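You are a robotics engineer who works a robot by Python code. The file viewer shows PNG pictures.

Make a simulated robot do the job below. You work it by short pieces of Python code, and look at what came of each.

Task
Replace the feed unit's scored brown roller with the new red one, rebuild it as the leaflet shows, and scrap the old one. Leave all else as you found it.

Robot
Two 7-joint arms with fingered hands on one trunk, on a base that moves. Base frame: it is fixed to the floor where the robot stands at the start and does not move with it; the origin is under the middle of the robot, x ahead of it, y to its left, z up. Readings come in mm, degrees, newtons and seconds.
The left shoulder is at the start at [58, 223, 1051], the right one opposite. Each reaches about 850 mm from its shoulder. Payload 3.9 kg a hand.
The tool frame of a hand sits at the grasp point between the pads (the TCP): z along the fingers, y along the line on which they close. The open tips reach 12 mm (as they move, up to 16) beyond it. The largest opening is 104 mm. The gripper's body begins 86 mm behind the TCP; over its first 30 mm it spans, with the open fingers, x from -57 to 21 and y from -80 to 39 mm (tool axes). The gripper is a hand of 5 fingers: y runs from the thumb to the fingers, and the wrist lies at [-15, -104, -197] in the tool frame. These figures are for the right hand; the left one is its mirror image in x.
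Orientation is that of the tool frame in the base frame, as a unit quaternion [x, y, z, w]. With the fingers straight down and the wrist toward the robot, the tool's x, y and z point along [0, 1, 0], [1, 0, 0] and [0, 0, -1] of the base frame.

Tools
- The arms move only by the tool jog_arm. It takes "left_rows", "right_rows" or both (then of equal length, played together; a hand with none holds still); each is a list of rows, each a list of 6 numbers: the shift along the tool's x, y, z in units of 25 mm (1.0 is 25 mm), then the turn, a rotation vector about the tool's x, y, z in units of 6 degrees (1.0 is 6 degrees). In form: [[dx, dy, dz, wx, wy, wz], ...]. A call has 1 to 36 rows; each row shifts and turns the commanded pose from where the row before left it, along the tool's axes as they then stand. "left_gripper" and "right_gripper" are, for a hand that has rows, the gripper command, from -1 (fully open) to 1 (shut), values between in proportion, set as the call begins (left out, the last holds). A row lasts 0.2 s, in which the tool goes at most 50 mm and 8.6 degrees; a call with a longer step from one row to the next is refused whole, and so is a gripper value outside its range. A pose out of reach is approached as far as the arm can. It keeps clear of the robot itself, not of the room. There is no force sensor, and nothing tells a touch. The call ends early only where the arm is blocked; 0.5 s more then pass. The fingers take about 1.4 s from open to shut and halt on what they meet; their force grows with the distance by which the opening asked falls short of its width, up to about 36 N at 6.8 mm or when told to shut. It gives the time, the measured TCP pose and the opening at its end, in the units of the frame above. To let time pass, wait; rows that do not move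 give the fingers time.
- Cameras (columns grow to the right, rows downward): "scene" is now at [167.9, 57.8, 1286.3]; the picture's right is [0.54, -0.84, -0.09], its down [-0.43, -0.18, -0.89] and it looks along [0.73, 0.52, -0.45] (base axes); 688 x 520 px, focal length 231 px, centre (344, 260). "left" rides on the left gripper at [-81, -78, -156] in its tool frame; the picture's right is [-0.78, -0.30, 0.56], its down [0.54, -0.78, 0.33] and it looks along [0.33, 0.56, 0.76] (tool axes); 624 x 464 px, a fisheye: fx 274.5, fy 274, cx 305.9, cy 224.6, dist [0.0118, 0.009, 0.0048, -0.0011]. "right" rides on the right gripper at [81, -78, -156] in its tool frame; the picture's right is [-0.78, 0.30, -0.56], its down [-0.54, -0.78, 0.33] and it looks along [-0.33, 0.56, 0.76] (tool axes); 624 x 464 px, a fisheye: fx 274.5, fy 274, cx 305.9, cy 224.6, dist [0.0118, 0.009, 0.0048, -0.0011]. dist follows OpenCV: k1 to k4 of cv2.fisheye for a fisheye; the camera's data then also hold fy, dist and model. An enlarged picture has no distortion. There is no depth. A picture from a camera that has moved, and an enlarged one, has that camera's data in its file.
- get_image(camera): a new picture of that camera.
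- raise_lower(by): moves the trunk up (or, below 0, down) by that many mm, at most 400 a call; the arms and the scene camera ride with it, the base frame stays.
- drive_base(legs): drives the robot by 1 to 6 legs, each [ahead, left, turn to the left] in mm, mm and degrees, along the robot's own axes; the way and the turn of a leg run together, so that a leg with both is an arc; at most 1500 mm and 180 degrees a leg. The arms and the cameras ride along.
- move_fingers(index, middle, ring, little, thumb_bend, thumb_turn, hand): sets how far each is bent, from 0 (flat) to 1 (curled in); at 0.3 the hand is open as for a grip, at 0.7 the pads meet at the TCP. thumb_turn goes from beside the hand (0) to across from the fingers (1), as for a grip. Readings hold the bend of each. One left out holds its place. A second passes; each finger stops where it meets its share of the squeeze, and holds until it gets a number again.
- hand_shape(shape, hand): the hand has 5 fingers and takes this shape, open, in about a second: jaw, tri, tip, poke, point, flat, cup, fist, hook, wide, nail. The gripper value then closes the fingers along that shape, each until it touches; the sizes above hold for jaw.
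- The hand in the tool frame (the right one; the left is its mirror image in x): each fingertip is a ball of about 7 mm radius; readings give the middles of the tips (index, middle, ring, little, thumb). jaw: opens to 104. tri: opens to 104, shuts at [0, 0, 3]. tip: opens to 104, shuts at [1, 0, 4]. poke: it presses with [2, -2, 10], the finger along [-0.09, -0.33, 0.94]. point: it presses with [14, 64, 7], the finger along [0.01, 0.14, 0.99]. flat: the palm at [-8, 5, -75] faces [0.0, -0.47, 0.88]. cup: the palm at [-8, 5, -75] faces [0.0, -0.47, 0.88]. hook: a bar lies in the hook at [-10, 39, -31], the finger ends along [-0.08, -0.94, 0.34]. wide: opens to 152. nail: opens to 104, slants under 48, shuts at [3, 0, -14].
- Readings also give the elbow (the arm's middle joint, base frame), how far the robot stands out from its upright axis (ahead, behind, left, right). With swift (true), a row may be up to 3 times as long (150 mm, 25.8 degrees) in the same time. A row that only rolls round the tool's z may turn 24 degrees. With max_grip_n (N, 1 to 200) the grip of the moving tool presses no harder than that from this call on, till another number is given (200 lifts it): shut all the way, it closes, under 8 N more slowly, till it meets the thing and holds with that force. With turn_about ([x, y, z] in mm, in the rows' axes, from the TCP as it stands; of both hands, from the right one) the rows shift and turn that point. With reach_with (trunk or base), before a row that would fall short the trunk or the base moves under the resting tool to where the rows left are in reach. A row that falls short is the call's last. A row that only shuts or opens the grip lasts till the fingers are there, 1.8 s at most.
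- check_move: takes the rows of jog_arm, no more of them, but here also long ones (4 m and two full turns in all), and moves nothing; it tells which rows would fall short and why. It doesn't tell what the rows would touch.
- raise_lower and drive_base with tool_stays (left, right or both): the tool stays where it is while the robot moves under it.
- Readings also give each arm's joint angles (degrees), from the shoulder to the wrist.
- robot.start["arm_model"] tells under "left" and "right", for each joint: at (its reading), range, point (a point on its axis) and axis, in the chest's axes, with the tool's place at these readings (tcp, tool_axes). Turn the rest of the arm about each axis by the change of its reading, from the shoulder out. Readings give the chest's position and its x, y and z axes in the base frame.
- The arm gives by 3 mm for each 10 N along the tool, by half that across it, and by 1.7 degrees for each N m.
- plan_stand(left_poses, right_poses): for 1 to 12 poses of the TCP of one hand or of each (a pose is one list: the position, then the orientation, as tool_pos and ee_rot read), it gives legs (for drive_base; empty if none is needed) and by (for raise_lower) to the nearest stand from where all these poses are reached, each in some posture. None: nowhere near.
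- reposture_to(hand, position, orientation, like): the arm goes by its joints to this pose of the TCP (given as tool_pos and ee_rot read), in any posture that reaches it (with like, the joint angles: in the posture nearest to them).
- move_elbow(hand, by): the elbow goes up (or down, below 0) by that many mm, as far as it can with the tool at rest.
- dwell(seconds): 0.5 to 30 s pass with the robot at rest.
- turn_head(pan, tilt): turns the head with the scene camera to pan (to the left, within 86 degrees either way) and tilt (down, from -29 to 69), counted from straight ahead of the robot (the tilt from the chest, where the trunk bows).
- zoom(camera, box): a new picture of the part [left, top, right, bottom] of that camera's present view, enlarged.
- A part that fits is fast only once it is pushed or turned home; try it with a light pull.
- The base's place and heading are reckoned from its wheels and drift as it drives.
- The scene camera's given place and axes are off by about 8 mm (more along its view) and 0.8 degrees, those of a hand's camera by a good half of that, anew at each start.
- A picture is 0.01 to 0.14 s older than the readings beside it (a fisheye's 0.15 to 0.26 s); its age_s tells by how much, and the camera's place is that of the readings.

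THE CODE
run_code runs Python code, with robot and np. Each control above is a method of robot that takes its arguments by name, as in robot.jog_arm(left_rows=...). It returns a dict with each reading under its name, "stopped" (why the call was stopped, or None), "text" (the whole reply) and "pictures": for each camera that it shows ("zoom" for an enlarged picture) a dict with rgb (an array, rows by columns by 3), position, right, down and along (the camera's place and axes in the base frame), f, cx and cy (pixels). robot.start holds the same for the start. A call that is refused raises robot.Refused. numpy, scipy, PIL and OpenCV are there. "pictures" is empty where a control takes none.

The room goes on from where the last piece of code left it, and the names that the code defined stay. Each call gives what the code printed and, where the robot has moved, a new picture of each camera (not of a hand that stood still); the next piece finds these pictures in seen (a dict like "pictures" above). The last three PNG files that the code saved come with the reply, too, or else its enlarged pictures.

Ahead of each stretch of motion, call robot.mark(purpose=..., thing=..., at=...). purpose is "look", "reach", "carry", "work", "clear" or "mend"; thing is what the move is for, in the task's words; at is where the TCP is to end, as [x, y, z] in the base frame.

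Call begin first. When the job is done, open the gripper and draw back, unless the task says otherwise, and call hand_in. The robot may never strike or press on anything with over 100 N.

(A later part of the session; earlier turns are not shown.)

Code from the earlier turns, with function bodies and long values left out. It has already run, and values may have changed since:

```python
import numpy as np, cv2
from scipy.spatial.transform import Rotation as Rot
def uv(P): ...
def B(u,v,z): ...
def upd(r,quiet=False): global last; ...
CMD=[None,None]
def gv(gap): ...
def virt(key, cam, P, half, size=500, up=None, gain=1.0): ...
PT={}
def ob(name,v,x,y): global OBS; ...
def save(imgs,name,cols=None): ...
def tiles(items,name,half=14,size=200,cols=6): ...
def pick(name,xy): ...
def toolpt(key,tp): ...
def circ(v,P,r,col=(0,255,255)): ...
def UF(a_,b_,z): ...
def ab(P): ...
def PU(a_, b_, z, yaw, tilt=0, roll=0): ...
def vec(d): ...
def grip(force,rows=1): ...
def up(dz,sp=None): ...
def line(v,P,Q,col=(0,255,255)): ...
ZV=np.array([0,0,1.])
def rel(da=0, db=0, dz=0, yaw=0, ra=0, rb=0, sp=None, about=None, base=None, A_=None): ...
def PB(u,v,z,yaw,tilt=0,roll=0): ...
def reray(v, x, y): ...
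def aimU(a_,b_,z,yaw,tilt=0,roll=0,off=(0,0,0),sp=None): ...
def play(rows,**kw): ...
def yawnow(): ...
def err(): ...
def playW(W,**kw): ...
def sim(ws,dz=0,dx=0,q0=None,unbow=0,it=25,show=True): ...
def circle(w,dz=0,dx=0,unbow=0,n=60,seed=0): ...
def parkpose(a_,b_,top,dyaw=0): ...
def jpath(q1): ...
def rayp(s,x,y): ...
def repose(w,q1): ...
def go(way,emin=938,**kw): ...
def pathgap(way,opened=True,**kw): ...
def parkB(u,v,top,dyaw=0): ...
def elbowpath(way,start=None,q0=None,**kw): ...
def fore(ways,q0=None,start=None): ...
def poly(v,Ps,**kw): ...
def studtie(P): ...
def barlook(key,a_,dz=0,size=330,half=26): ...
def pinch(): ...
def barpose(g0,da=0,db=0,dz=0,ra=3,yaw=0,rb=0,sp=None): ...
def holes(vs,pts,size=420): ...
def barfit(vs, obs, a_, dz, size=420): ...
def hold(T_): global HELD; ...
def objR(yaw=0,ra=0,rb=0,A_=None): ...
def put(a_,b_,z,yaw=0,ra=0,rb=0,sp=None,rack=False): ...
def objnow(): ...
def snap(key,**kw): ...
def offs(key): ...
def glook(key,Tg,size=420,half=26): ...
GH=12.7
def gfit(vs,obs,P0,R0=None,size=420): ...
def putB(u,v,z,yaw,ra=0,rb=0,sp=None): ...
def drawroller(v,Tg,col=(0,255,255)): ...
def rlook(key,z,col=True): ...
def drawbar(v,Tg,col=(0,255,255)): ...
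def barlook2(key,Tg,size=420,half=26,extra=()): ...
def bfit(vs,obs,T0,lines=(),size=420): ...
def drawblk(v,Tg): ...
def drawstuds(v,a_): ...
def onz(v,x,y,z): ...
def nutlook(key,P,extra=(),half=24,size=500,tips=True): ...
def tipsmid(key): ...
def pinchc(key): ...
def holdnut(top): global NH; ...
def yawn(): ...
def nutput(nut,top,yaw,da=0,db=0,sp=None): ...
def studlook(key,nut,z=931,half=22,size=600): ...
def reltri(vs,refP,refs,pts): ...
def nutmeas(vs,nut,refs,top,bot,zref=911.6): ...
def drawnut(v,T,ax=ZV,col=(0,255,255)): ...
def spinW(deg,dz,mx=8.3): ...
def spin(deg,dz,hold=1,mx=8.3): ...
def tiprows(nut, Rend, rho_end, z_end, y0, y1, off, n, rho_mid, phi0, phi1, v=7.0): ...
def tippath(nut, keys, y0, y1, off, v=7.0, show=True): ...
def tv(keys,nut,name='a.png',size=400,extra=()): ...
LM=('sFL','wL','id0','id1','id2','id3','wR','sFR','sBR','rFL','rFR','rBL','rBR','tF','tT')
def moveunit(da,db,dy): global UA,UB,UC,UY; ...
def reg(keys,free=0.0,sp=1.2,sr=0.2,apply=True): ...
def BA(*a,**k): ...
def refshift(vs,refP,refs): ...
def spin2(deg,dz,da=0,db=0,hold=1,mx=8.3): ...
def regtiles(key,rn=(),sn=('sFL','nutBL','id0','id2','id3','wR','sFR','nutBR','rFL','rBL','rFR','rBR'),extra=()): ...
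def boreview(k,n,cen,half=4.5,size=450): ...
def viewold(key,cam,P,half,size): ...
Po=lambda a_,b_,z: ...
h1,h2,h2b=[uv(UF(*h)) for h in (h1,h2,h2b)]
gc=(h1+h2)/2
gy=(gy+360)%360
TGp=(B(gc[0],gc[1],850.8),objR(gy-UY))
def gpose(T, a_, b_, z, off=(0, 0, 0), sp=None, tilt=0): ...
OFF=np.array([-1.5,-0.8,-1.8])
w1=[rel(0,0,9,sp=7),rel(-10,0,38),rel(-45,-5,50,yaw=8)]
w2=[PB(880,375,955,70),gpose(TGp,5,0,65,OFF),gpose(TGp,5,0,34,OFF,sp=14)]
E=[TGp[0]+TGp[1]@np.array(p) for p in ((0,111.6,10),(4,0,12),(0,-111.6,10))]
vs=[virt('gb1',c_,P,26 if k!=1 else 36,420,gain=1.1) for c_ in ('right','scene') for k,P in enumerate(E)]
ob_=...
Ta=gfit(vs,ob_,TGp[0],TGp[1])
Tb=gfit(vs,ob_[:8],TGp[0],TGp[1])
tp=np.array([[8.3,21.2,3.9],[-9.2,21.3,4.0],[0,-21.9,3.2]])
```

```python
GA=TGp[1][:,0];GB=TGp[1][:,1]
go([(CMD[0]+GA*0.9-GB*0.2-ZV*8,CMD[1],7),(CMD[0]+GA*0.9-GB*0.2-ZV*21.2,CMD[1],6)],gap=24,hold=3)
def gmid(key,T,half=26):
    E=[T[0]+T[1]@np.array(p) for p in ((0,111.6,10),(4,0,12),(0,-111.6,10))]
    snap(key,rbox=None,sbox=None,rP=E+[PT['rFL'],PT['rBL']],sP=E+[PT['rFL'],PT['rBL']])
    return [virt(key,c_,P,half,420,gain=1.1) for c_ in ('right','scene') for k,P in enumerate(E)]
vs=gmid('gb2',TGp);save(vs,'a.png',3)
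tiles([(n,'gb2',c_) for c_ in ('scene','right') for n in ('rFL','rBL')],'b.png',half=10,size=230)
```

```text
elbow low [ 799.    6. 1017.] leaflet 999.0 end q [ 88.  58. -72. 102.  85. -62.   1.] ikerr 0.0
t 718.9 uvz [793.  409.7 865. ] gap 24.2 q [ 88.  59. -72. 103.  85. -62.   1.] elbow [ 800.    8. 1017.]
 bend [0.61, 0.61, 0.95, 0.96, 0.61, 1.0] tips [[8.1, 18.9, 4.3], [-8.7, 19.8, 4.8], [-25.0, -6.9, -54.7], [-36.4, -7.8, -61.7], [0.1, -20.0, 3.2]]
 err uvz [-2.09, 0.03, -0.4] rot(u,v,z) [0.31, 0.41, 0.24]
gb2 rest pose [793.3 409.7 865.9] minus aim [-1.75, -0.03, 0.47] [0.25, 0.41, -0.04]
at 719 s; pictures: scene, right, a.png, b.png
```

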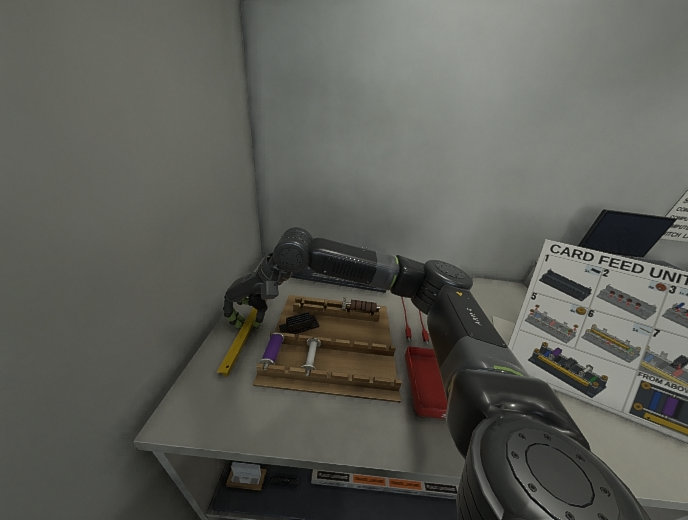

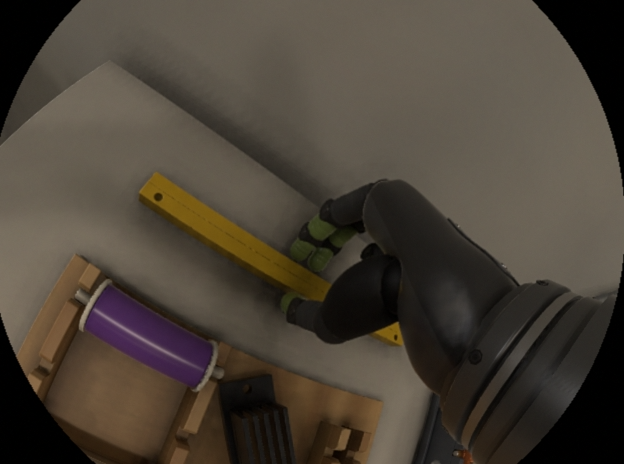

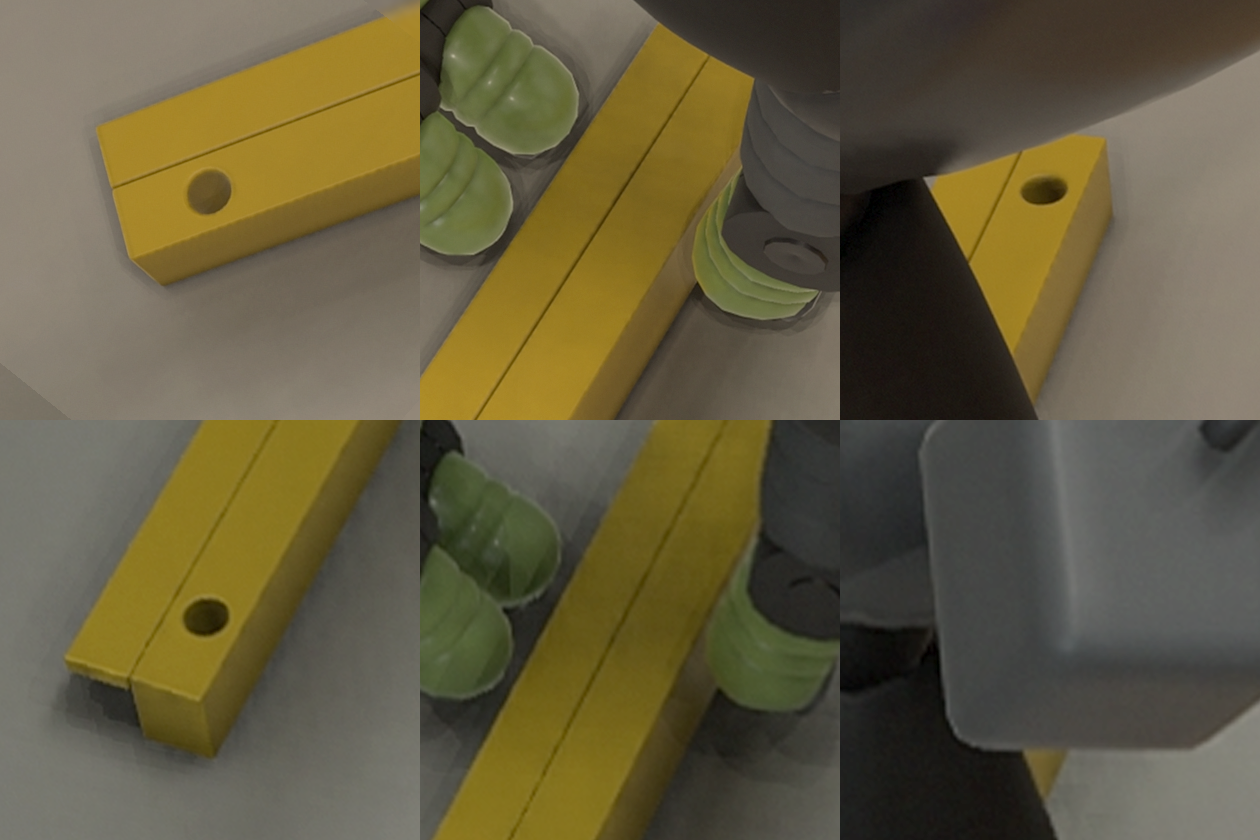

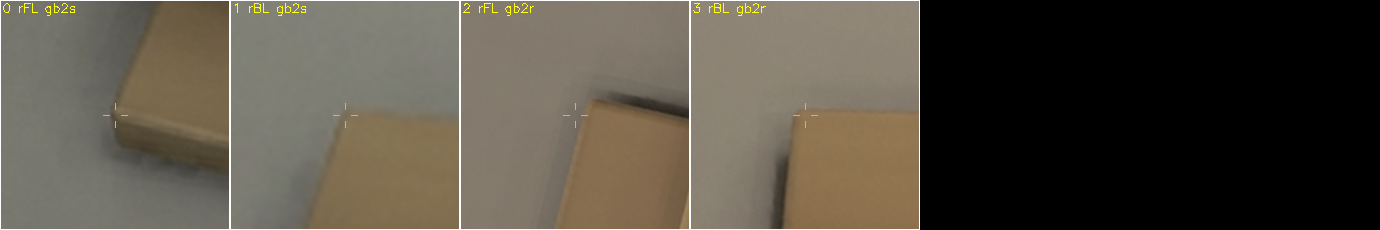

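```python
pick('b.png',[(114,111),(345,112),(593,100),(795,111)])
PT['gP']=TGp[0]+TGp[1]@np.array([0,111.7,12.5]);PT['gM']=TGp[0]+TGp[1]@np.array([-0.1,-111.6,12.5])
ob('gP',vs[0],209,191);ob('gM',vs[2],1044-840,190);ob('gP',vs[3],206,197)
reg('gb2');offs('gb2')
tp=np.array([[8.2,19.3,4.2],[-9.0,19.6,4.4],[0,-19.9,3.2]])
print([(TGp[1].T@(toolpt('gb2',t_)-TGp[0])).round(1).tolist() for t_ in tp])
v2=[virt('gb2',c_,TGp[0]+TGp[1]@np.array([4,0,12]),32,650,gain=1.1) for c_ in ('right','scene')]
for v in v2:
    for t_ in tp:circ(v,toolpt('gb2',t_),7)
    for a_,z in ((13.9,12.5),(-4.8,12.5),(-4.8,0)):line(v,TGp[0]+TGp[1]@np.array([a_,-40,z]),TGp[0]+TGp[1]@np.array([a_,40,z]),(255,0,0))
save(v2,'a.png')
```

```text
cost 1.9 unit [0.0, 0.0, 0.0] worst [('rFL', 'gb2', 'r', 0.13), ('rFL', 'gb2', 's', 0.11), ('gP', 'gb2', 'r', 0.1)] {('gb2', 'right'): [-0.54, -1.6, 0.41, -0.06, 0.03, 0.14], ('gb2', 'scene'): [-0.01, -0.08, -0.05, -0.01, 0.0, 0.01]}
gb2 true [-280.1  171.   866.3] true-aim [-2.75, -1.52, 0.88] rot [0.17, 0.47, 0.1]
[[24.6, 9.4, 11.4], [24.9, -7.8, 11.1], [-14.6, 1.1, 12.2]]
at 719 s; pictures: a.png
```

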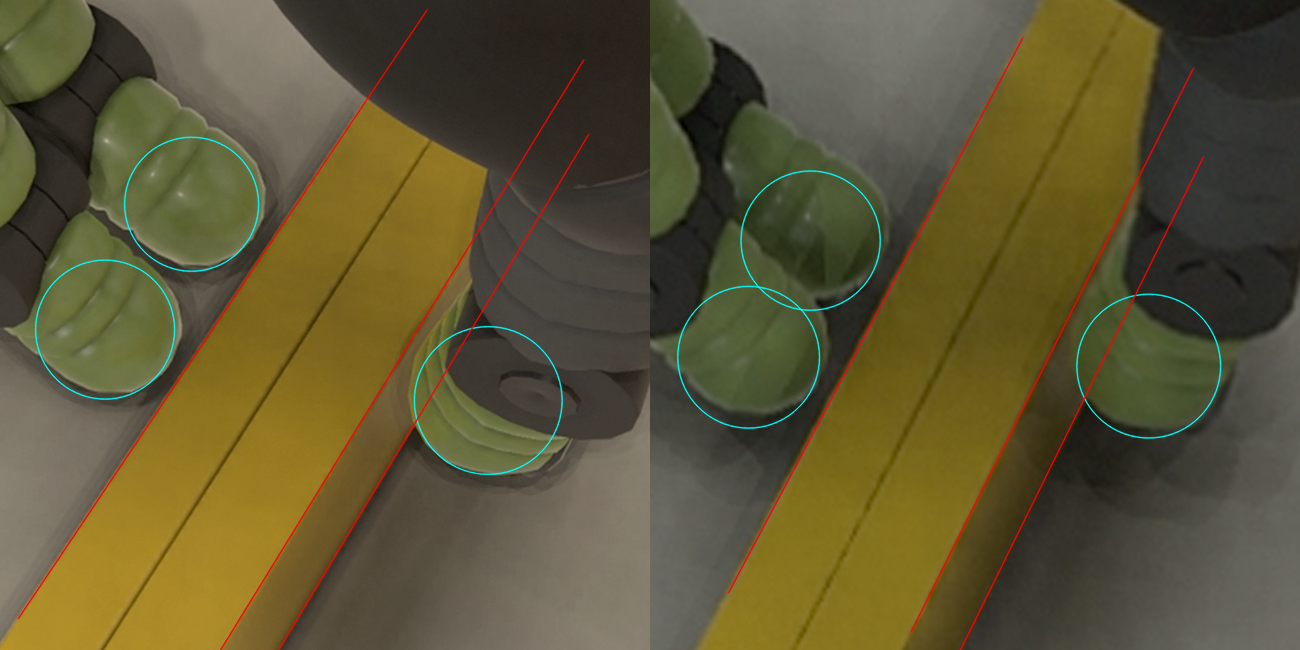

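```python
w=(CMD[0]-GB*0.9-GA*0.4-ZV*1.2,CMD[1]@Rot.from_euler('x',4,degrees=True).as_matrix())
print(vec(w[1]@np.array([0,17,3.5])-CMD[1]@np.array([0,17,3.5])).round(2))
playW([w,w]);grip(6);print(err())
vs=gmid('gb3',TGp);save(vs,'a.png',3)
```

```text
[ 0.  -0.3 -1.2]
t 720.7 uvz [794.4 408.1 863.8] gap 17.2 q [ 89.  57. -72. 101.  85. -66.   1.] elbow [ 800.   16. 1022.]
 bend [0.63, 0.64, 0.97, 0.98, 0.63, 1.0] tips [[7.7, 14.8, 4.1], [-8.3, 15.4, 3.3], [-25.1, -7.0, -58.8], [-36.0, -8.0, -64.2], [-0.1, -15.2, 1.9]]
[-1.5 -1.3 -0.4]
gb3 rest pose [794.8 408.6 864.5] minus aim [-1.14, -0.77, 0.28] [0.4, 0.23, -0.01]
at 721 s; pictures: scene, right, a.png
```

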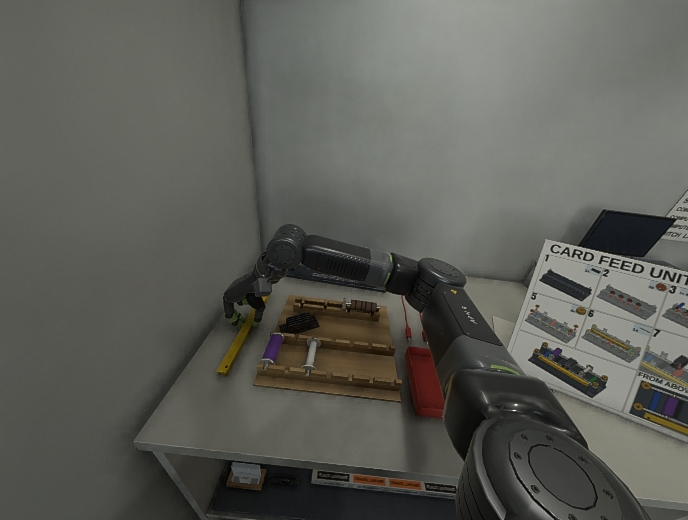

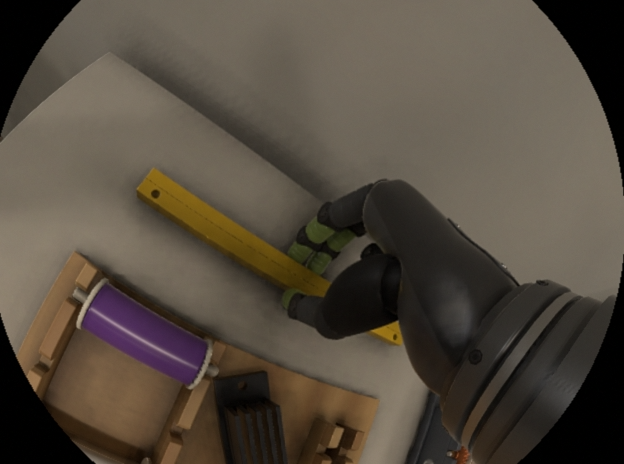

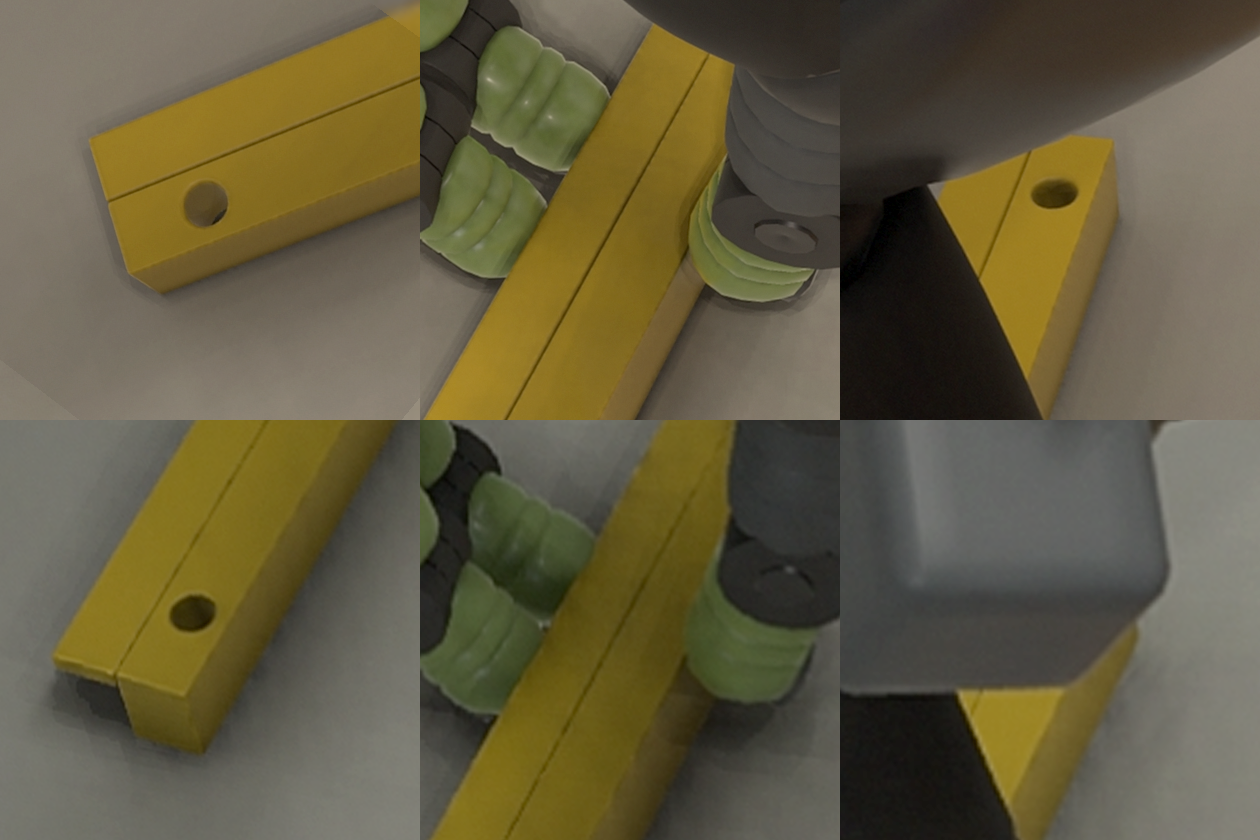

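```python
GFc=lambda s,z:(-4.8,123.3*s,z)
GRc=lambda s:(13.9,123.3*s,12.5)
tiles([(n,'gb3',c_) for c_ in ('scene','right') for n in ('rFL','rBL')],'b.png',half=10,size=230)
ob_=[(0,206,203,(0,111.6,12.5)),(0,129,274,GFc(1,12.5)),(0,90,138,GRc(1)),(0,164,293,GFc(1,0)),(2,1055,193,(0,-111.6,12.5)),(2,1114,141,GFc(-1,12.5)),(2,1119,216,GFc(-1,0)),(3,192,612,(0,111.6,12.5)),(3,185,696,GFc(1,12.5)),(3,54,657,GRc(1)),(3,203,754,GFc(1,0))]
T_=gfit(vs,ob_,TGp[0],TGp[1]);Tb=gfit(vs,ob_[:7],TGp[0],TGp[1])
tp=np.array([[8.0,15.1,3.7],[-8.6,15.3,3.6],[0,-15.4,2.5]])
for T in (T_,Tb,TGp):print([(T[1].T@(toolpt('gb3',t_)-T[0])).round(1).tolist() for t_ in tp])
```

```text
shift [-0.02, -0.12, -0.11] rot(a,b,z) [-0.03, 1.1, -0.45] sd [0.19, 0.12, 0.2, 0.09, 0.92, 0.06] maxres 0.97
shift [-0.29, -0.33, -0.06] rot(a,b,z) [0.06, -0.31, -0.2] sd [0.39, 0.42, 0.84, 0.6, 1.2, 0.22] maxres 0.31
[[20.0, 6.8, 9.6], [20.4, -9.8, 9.6], [-10.3, -1.5, 12.1]]
[[20.6, 6.9, 9.0], [20.8, -9.7, 9.0], [-9.7, -1.2, 12.3]]
[[20.3, 6.5, 9.1], [20.5, -10.1, 9.1], [-10.1, -1.5, 12.1]]
at 721 s; pictures: b.png
```

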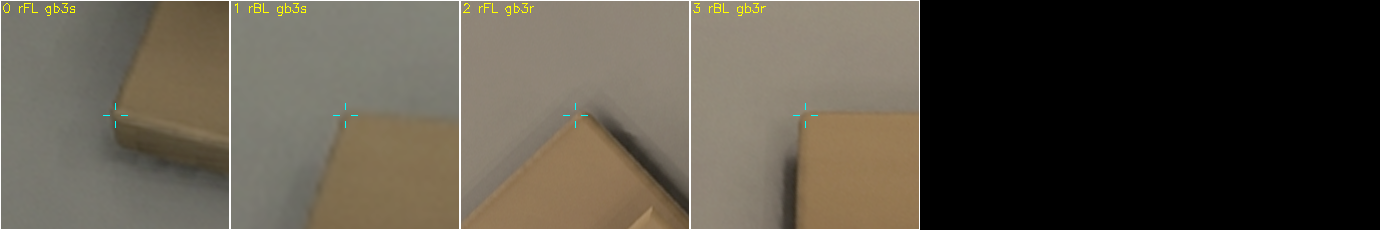

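```python
robot.mark(purpose='mend',thing='yellow guard',at=[float(x) for x in CMD[0]])
w0=(CMD[0].copy(),CMD[1].copy())
w=(CMD[0]+GB*1.1-GA*0.4+ZV*0.5,CMD[1]@Rot.from_euler('x',-6.3,degrees=True).as_matrix())
for t_ in tp:print(vec(w[0]+w[1]@t_-CMD[0]-CMD[1]@t_).round(2))
playW([w0,w0,w,w],right_gripper=gv(23));grip(6);print(err())
vs=gmid('gb4',TGp);save(vs,'a.png',3)
tiles([(n,'gb4',c_) for c_ in ('scene','right') for n in ('rFL','rBL')],'b.png',half=10,size=230)
```

```text
[-1.1 -0.1  2.1]
[-1.1 -0.1  2.2]
[-1.1 -0.2 -1.2]
t 723.4 uvz [793.7 408.9 864.5] gap 15.4 q [ 86.  60. -71. 104.  85. -59.   1.] elbow [ 799.   -3. 1014.]
 bend [0.64, 0.64, 0.97, 0.98, 0.63, 1.0] tips [[9.0, 13.8, 4.1], [-8.6, 14.0, 3.7], [-25.3, -7.4, -57.3], [-36.5, -8.6, -64.3], [0.3, -16.0, 3.2]]
[-1.2 -0.1 -0.2]
gb4 rest pose [794.4 408.3 865.1] minus aim [-0.51, -0.63, 0.36] [0.27, 0.14, 0.06]
at 723 s; pictures: scene, right, a.png, b.png
```

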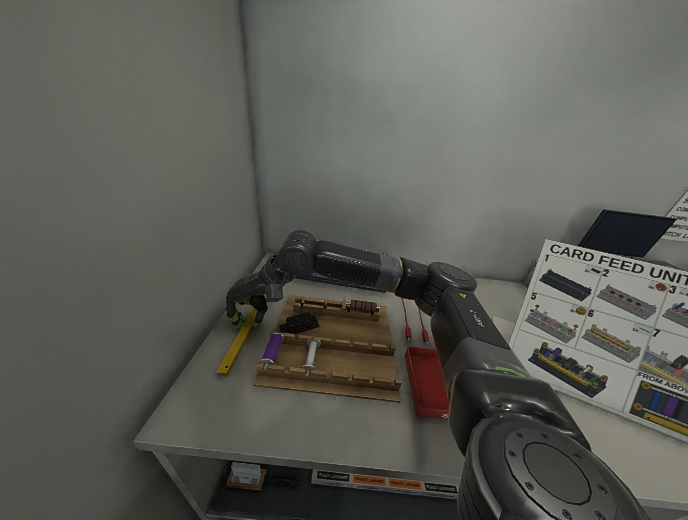

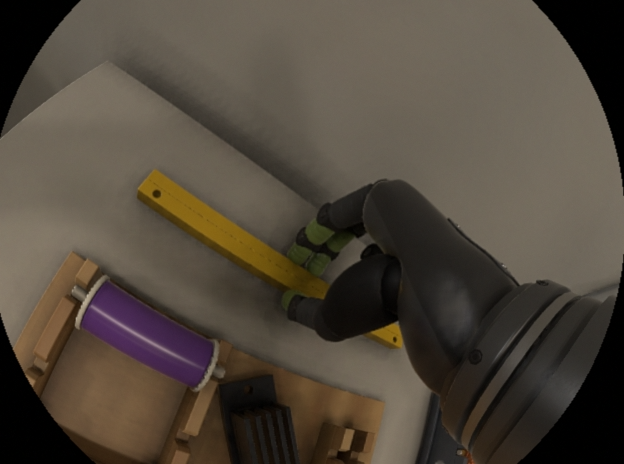

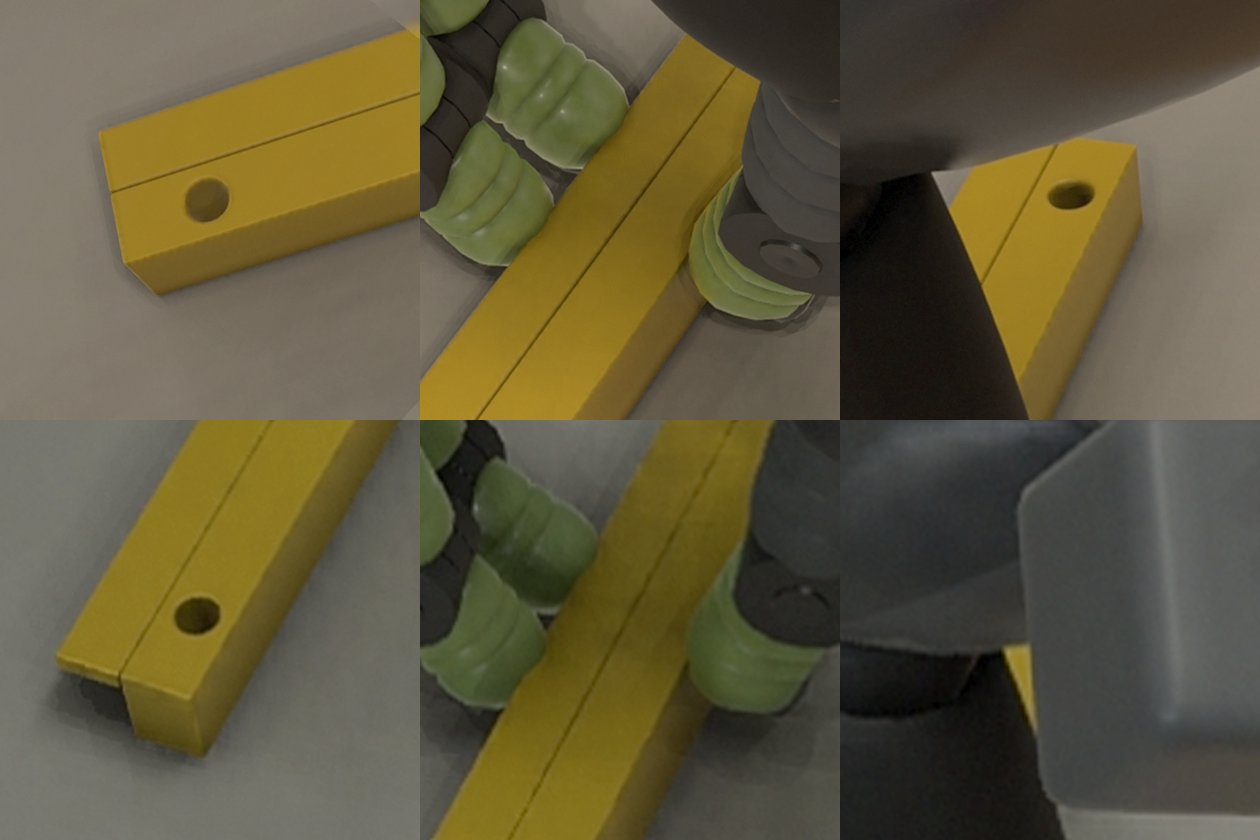

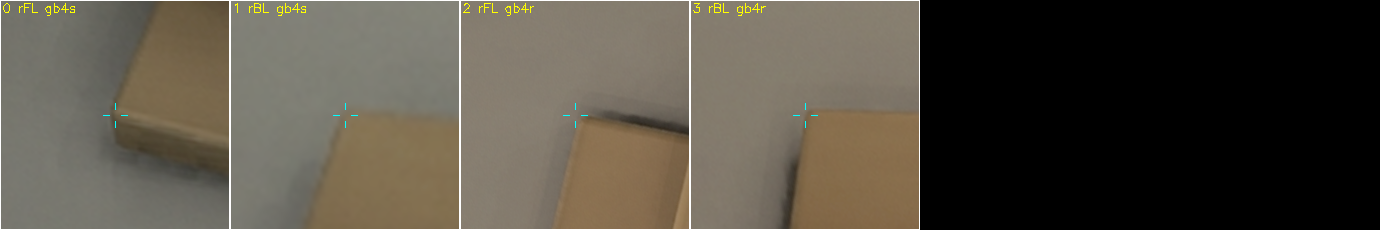

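```python
pick('b.png',[(114,111),(345,112),(582,115),(807,111)]);reg('gb4');offs('gb4')
ob_=[(0,207,200,(0,111.6,12.5)),(0,123,263,GFc(1,12.5)),(0,100,132,GRc(1)),(0,160,294,GFc(1,0)),(2,1070,195,(0,-111.6,12.5)),(2,1136,145,GFc(-1,12.5)),(2,1142,222,GFc(-1,0)),(3,197,616,(0,111.6,12.5)),(3,189,698,GFc(1,12.5)),(3,57,656,GRc(1)),(3,204,757,GFc(1,0))]
T_=gfit(vs,ob_,TGp[0],TGp[1])
tp=np.array([[8.4,14.2,3.9],[-8.6,14.3,3.7],[0,-15.8,2.9]])
print([(T_[1].T@(toolpt('gb4',t_)-T_[0])).round(1).tolist() for t_ in tp])
yw=np.degrees(np.arctan2(T_[1][:,0]@UB,T_[1][:,0]@UA));hold((np.r_[T_[0][:2],850.8],objR(yw)))
way=[up(12,4),up(45,14),putB(825,385,925,80),putB(915,290,940,35),put(-85,5,938,2,sp=16),put(-62,0,931,sp=8),put(-61,0,922,sp=5)]
fore([way])
robot.mark(purpose='carry',thing='yellow guard',at=[float(x) for x in put(-61,0,908.5)[0]])
go(way,step=28,rstep=6,hold=2)
Tn=objnow()
E=[Tn[0]+Tn[1]@np.array(p) for p in ((0,111.6,0),(8,0,5),(0,-111.6,0))]
snap('gb5',rbox=None,sbox=None,rP=E+[PT[n] for n in ('wL','wR','id0','id1','nutFL')],sP=E+[PT[n] for n in LM])
vs=[virt('gb5',c_,P,26,420,gain=1.15) for c_ in ('right','scene') for P in E];save(vs,'a.png',3)
tiles([(n,'gb5','scene') for n in ('nutFL','nutBL','id0','id2','id3','wR','nutFR','nutBR','rFL','rBL','rFR','rBR')]+[(n,'gb5','right') for n in ('wL','wR','id0','id1','nutFL','nutBL')],'b.png',half=10,size=230)
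```

```text
cost 0.3 unit [0.0, 0.0, 0.0] worst [('rFL', 'gb4', 's', 0.08), ('rBL', 'gb4', 's', 0.07), ('rFL', 'gb4', 'r', 0.02)] {('gb4', 'right'): [-0.59, -0.24, 0.05, -0.01, 0.01, 0.05], ('gb4', 'scene'): [-0.08, -0.12, -0.04, -0.02, 0.0, 0.01]}
gb4 true [-278.6  171.   865.1] true-aim [-1.09, -0.71, 0.41] rot [0.25, 0.17, 0.11]
shift [-0.99, 0.31, -0.2] rot(a,b,z) [-0.09, 0.35, -0.9] sd [0.19, 0.12, 0.19, 0.09, 0.92, 0.06] maxres 0.5
[[20.3, 8.0, 11.4], [20.7, -9.0, 11.5], [-9.6, -0.9, 10.8]]
  low [ 798.   -2. 1015.] end [ 786.  -62. 1050.] [ 97.  71. -73.  94.  52. -93.  70.] err 0.0
elbow low [ 798.   -2. 1015.] leaflet 999.0 end q [ 97.  71. -73.  94.  52. -93.  70.] ikerr 0.0
t 730.3 uvz [1005.7  219.8  933.5] gap 15.7 q [ 95.  71. -70.  95.  52. -93.  70.] elbow [ 786.  -63. 1048.]
 bend [0.65, 0.65, 1.0, 1.0, 0.63, 1.0] tips [[9.0, 13.8, 4.1], [-8.6, 14.0, 3.7], [-24.4, -4.2, -65.7], [-37.2, -5.6, -70.4], [-1.0, -17.6, 1.7]]
 err uvz [1.0, 0.4, -2.4] rot(u,v,z) [0.59, 0.28, 0.11]
gb5 rest pose [1005.8  219.4  933.2] minus aim [1.05, 0.01, -2.75] [0.6, 0.3, 0.04]
at 730 s; pictures: scene, right, a.png, b.png
```

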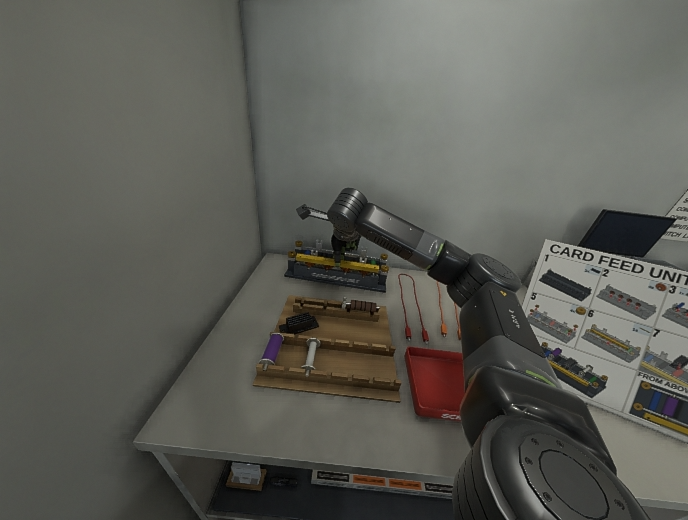

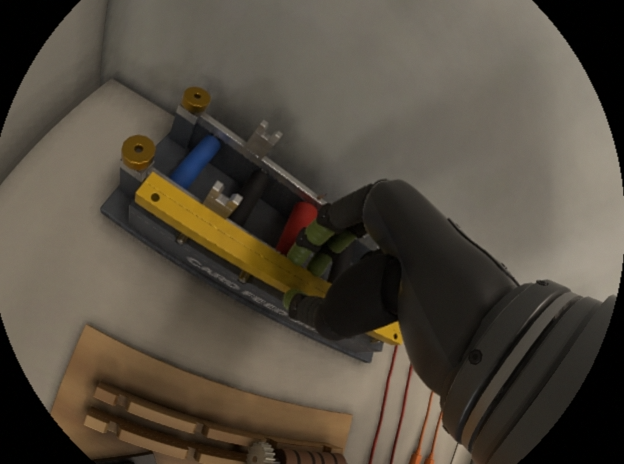

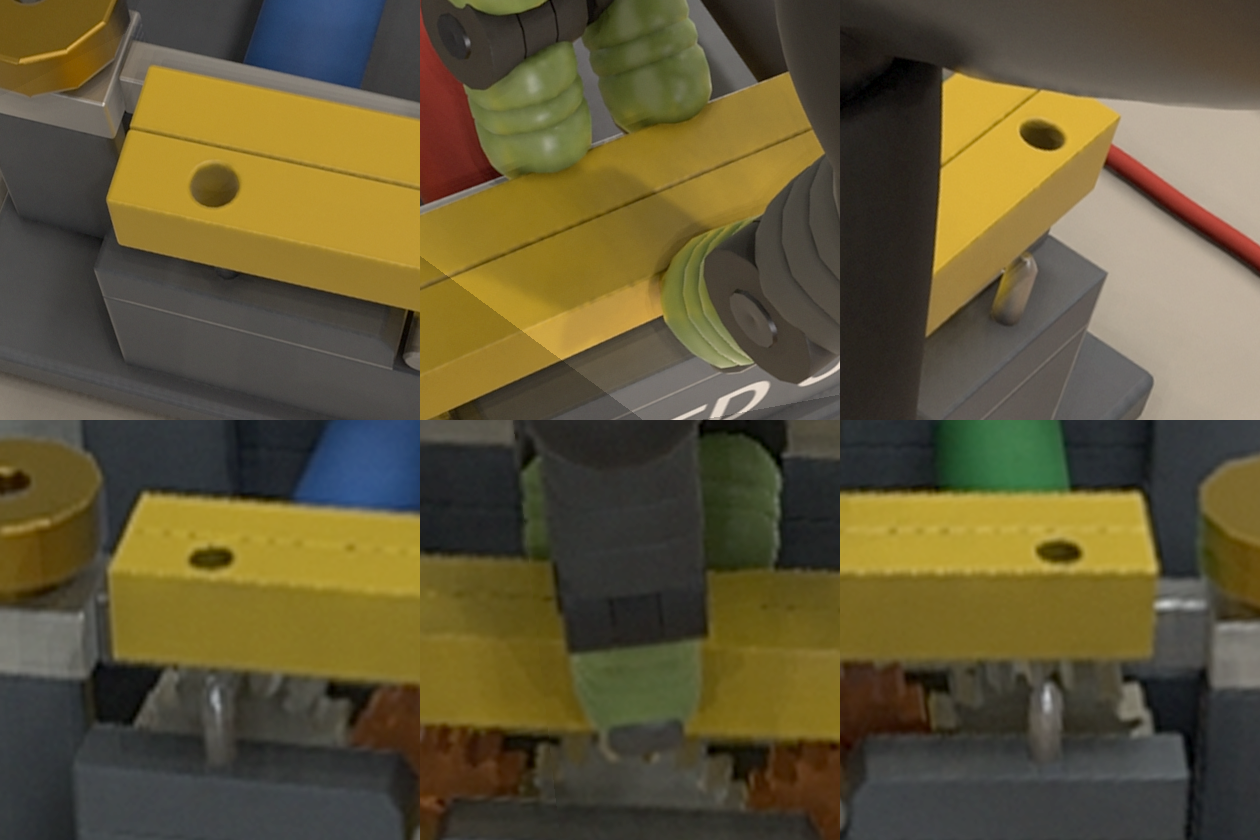

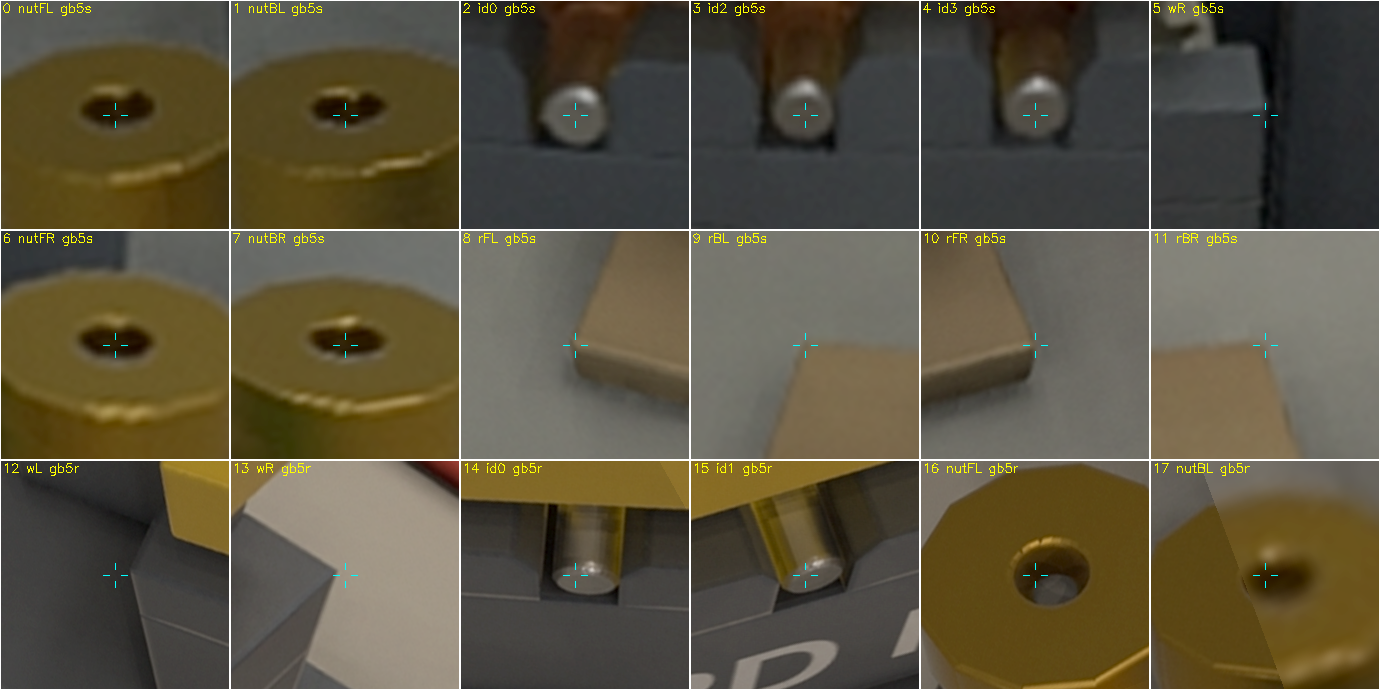

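```python
pick('b.png',[(117,108),(347,109),(575,116),(803,112),(1035,108),(1264,110),(116,342),(346,340),(575,342),(805,343),(1035,343),(1264,343),(131,570),(337,571),(585,578),(812,576),(1052,572)])
reg('gb5',free=0.7);offs('gb5')
ob_=[(0,215,184,(0,111.6,12.5)),(0,108,194,GFc(1,12.5)),(0,148,67,GRc(1)),(0,118,244,GFc(1,0)),(2,1042,135,(0,-111.6,12.5)),(2,1120,115,GFc(-1,12.5)),(2,1096,187,GFc(-1,0)),
(3,211,558,(0,111.6,12.5)),(3,108,569,GFc(1,12.5)),(3,144,493,GRc(1)),(3,113,660,GFc(1,0)),(5,1059,551,(0,-111.6,12.5)),(5,1158,573,GFc(-1,12.5)),(5,1143,491,GRc(-1)),(5,1151,657,GFc(-1,0))]
T_=gfit(vs,ob_,UF(-61,0,922))
print('holes',[ab(T_[0]+T_[1]@np.array([0,s*111.6,0])).round(2).tolist() for s in (1,-1)])
def tri2(*obs):
    A=np.zeros((3,3));b=np.zeros(3);R_=[]
    for v,x,y in obs:
        o,d=reray(v,x,y);M=np.eye(3)-np.outer(d,d);A+=M;b+=M@o;R_.append((o,M))
    X=np.linalg.solve(A,b);return ab(X).round(2).tolist(),round(max(float(np.linalg.norm(M@(X-o))) for o,M in R_),2)
print('R base',tri2((vs[2],166,315),(vs[5],204,337)),'R tip',tri2((vs[2],188,256),(vs[5],206,259)),'L base',tri2((vs[0],228,265),(vs[3],220,341)))
print('L base on z',onz(vs[0],228,265,902.5),onz(vs[3],220,341,902.5),'R',onz(vs[2],166,315,902.5),onz(vs[5],204,337,902.5))
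print('tips',[(T_[1].T@(toolpt('gb5',t_)-T_[0])).round(1).tolist() for t_ in tp],[ab(toolpt('gb5',t_)).round(1).tolist() for t_ in tp])
```

```text
cost 15.6 unit [0.25, -0.08, -0.02] worst [('id1', 'gb5', 'r', 0.74), ('id0', 'gb5', 'r', 0.72), ('id0', 'gb5', 's', 0.49)] {('gb5', 'right'): [-0.89, 0.74, 0.78, -0.08, -0.17, -0.03], ('gb5', 'scene'): [0.02, -0.04, -0.06, -0.01, 0.01, -0.0]}
unit now vs first 4.49 0.44 -1.49
gb5 true [-54.   -0.6 933.9] true-aim [0.44, 1.07, -1.97] rot [0.46, 0.21, 0.01]
shift [0.78, -0.85, -2.35] rot(a,b,z) [0.71, 0.14, 1.65] sd [0.18, 0.1, 0.14, 0.08, 0.76, 0.08] maxres 0.55
holes [[-63.43, 110.7, 921.03], [-57.0, -112.39, 918.26]]
R base ([-60.2, -111.86, 902.24], 0.12) R tip ([-60.56, -111.44, 913.86], 0.24) L base ([-59.17, 112.09, 900.81], 0.33)
L base on z [-60.2 111.8 902.5] [-61.3 111.4 902.5] R [ -60.4 -111.7  902.5] [ -60.6 -111.7  902.5]
tips [[20.6, 8.4, 10.9], [20.5, -8.6, 11.2], [-9.5, 0.4, 10.8]] [[-39.8, 8.0, 930.6], [-39.5, -9.0, 930.7], [-69.7, -0.9, 930.5]]
at 730 s; pictures: none, as the robot has not moved
```

```python
hold(T_)
go([put(-60.5,0,916.6,sp=1.5)],step=1.5,hold=2)
def gl(key,z0=0):
    Tn=objnow();E=[Tn[0]+Tn[1]@np.array(p) for p in ((0,111.6,z0),(12,0,5),(0,-111.6,z0))]
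    snap(key,rbox=None,sbox=None,rP=E+[PT[n] for n in ('wL','wR','nutFL')],sP=E+[PT[n] for n in ('wL','wR','nutFL','nutFR')])
    vs=[virt(key,c_,P,26,420,gain=1.15) for c_ in ('right','scene') for P in E];save(vs,'a.png',3)
    tiles([(n,key,'scene') for n in ('nutFL','nutFR','wR')]+[(n,key,'right') for n in ('wL','wR','nutFL')],'b.png',half=10,size=230);return vs
vs=gl('gb6')
```

```text
elbow low [ 788.  -56. 1046.] leaflet 999.0 end q [ 95.  70. -71.  94.  51. -95.  71.] ikerr 0.0
t 731.4 uvz [1004.5  219.7  931. ] gap 17.2 q [ 95.  70. -71.  94.  52. -94.  71.] elbow [ 787.  -57. 1047.]
 bend [0.64, 0.64, 1.0, 1.0, 0.63, 1.0] tips [[9.0, 13.8, 4.1], [-8.6, 14.0, 3.7], [-24.4, -4.2, -65.7], [-37.2, -5.6, -70.4], [0.4, -16.3, 2.2]]
 err uvz [0.04, -0.65, -1.88] rot(u,v,z) [0.51, 0.39, 0.34]
gb6 rest pose [1006.   221.5  930.6] minus aim [1.57, 1.17, -2.25] [0.48, 0.38, 0.15]
at 731 s; pictures: scene, a.png, b.png
```

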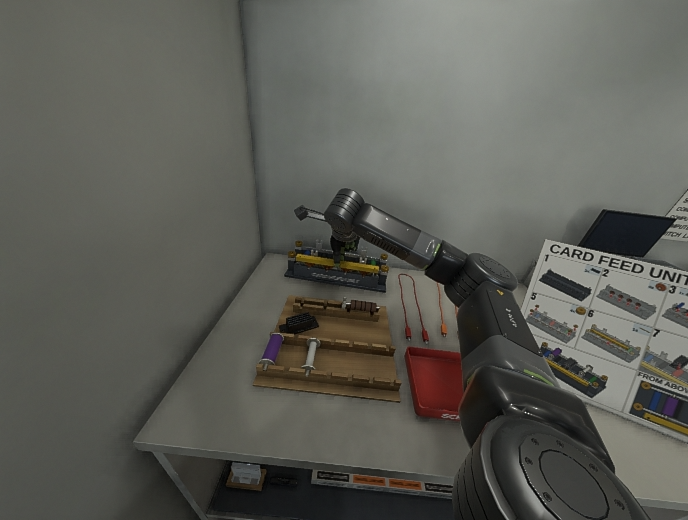

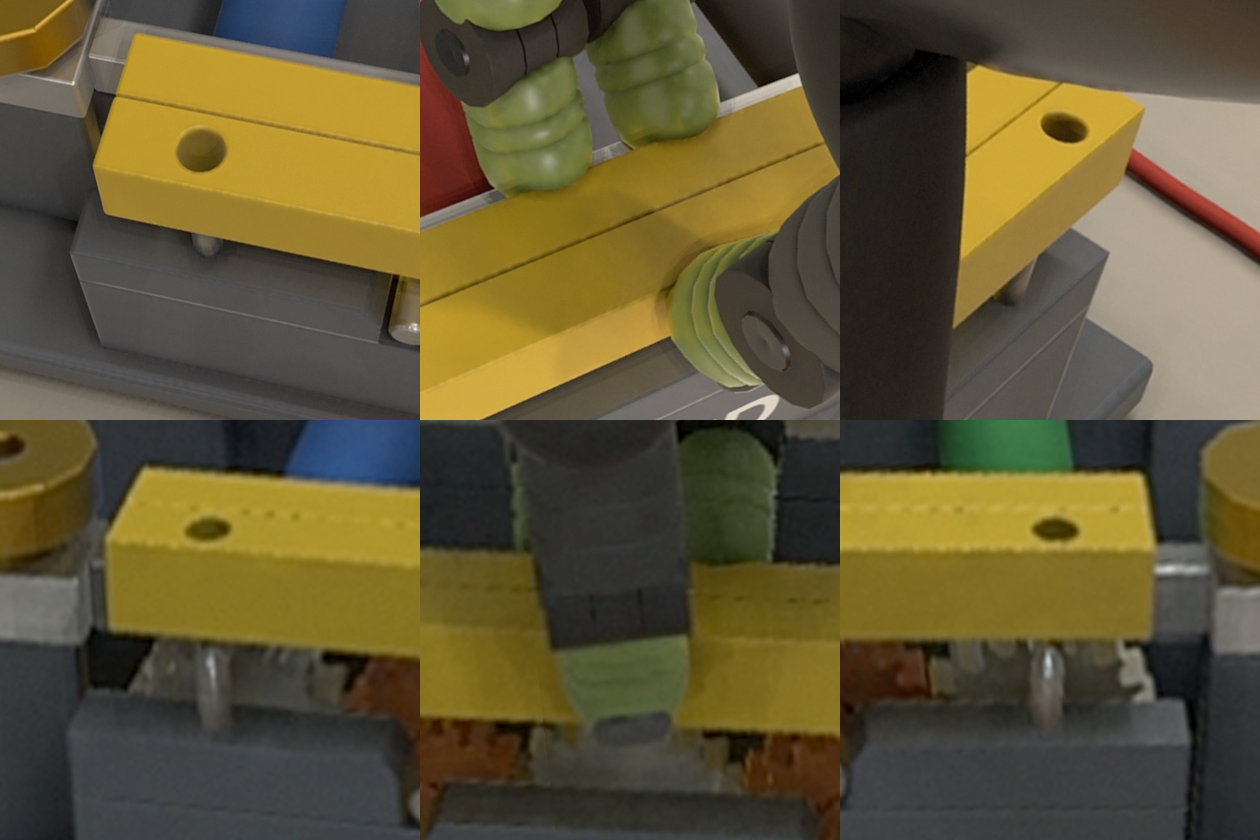

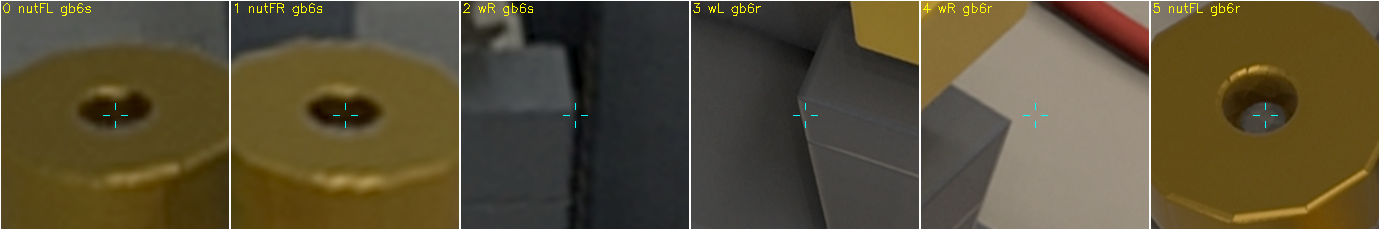

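```python
pick('b.png',[(115,110),(345,111),(572,110),(798,99),(1011,123),(1260,99)]);reg('gb6');offs('gb6')
ob_=[(0,202,149,(0,111.6,12.5)),(0,95,163,GFc(1,12.5)),(0,135,34,GRc(1)),(0,104,213,GFc(1,0)),(2,1065,127,(0,-111.6,12.5)),(2,1144,107,GFc(-1,12.5)),(2,1121,181,GFc(-1,0)),
(3,208,528,(0,111.6,12.5)),(3,106,540,GFc(1,12.5)),(3,144,466,GRc(1)),(3,111,630,GFc(1,0)),(5,1055,529,(0,-111.6,12.5)),(5,1153,551,GFc(-1,12.5)),(5,1143,474,GRc(-1)),(5,1147,636,GFc(-1,0))]
T_=gfit(vs,ob_,UF(-60.5,0,916.6))
print('holes',[ab(T_[0]+T_[1]@np.array([0,s*111.6,0])).round(2).tolist() for s in (1,-1)])
print('L base on z',onz(vs[0],208,242,902.5),onz(vs[3],216,305,902.5),'R',onz(vs[2],169,295,902.5),onz(vs[5],205,304,902.5))
print('tips',[(T_[1].T@(toolpt('gb6',t_)-T_[0])).round(1).tolist() for t_ in tp],[ab(toolpt('gb6',t_)).round(1).tolist() for t_ in tp])
```

```text
cost 2.1 unit [0.0, 0.0, -0.0] worst [('wR', 'gb6', 's', 0.16), ('nutFR', 'gb6', 's', 0.12), ('nutFL', 'gb6', 'r', 0.11)] {('gb6', 'right'): [-0.96, -1.5, 0.64, -0.18, -0.05, 0.0], ('gb6', 'scene'): [-0.08, -0.03, -0.06, -0.01, 0.02, 0.01]}
gb6 true [-54.7  -0.7 931.3] true-aim [0.1, 0.16, -1.61] rot [0.26, 0.43, 0.15]
shift [-0.22, -0.38, 1.53] rot(a,b,z) [-0.01, 1.48, 0.01] sd [0.18, 0.1, 0.14, 0.08, 0.75, 0.08] maxres 0.37
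holes [[-60.74, 111.22, 918.11], [-60.69, -111.98, 918.14]]
L base on z [-60.3 111.8 902.5] [-61.  111.4 902.5] R [ -60.7 -111.9  902.5] [ -60.9 -111.7  902.5]
tips [[20.2, 7.9, 10.2], [20.1, -9.0, 10.5], [-9.9, -0.1, 9.4]] [[-40.3, 7.6, 927.8], [-40.4, -9.4, 928.1], [-70.4, -0.5, 927.8]]
at 731 s; pictures: none, as the robot has not moved
```

```python
hold(T_)
go([rel(0,0.45,-3,sp=2),rel(0,0.45,-8.6,sp=2)],step=2,hold=2)
vs=gl('gb7')
```

```text
elbow low [ 788.  -57. 1044.] leaflet 999.0 end q [ 94.  70. -71.  94.  50. -94.  72.] ikerr 0.0
t 732.9 uvz [1004.4  220.2  923.6] gap 17.3 q [ 97.  71. -74.  95.  52. -93.  72.] elbow [ 785.  -58. 1048.]
 bend [0.65, 0.64, 1.0, 1.0, 0.63, 1.0] tips [[9.0, 13.8, 4.1], [-8.6, 14.0, 3.7], [-24.4, -4.2, -65.7], [-37.2, -5.6, -70.4], [0.4, -16.3, 2.2]]
 err uvz [-0.09, -0.52, -0.68] rot(u,v,z) [0.38, 0.17, 0.34]
gb7 rest pose [1005.4  221.1  923.1] minus aim [0.96, 0.37, -1.22] [0.47, 0.23, 0.17]
at 733 s; pictures: scene, right, a.png, b.png
```

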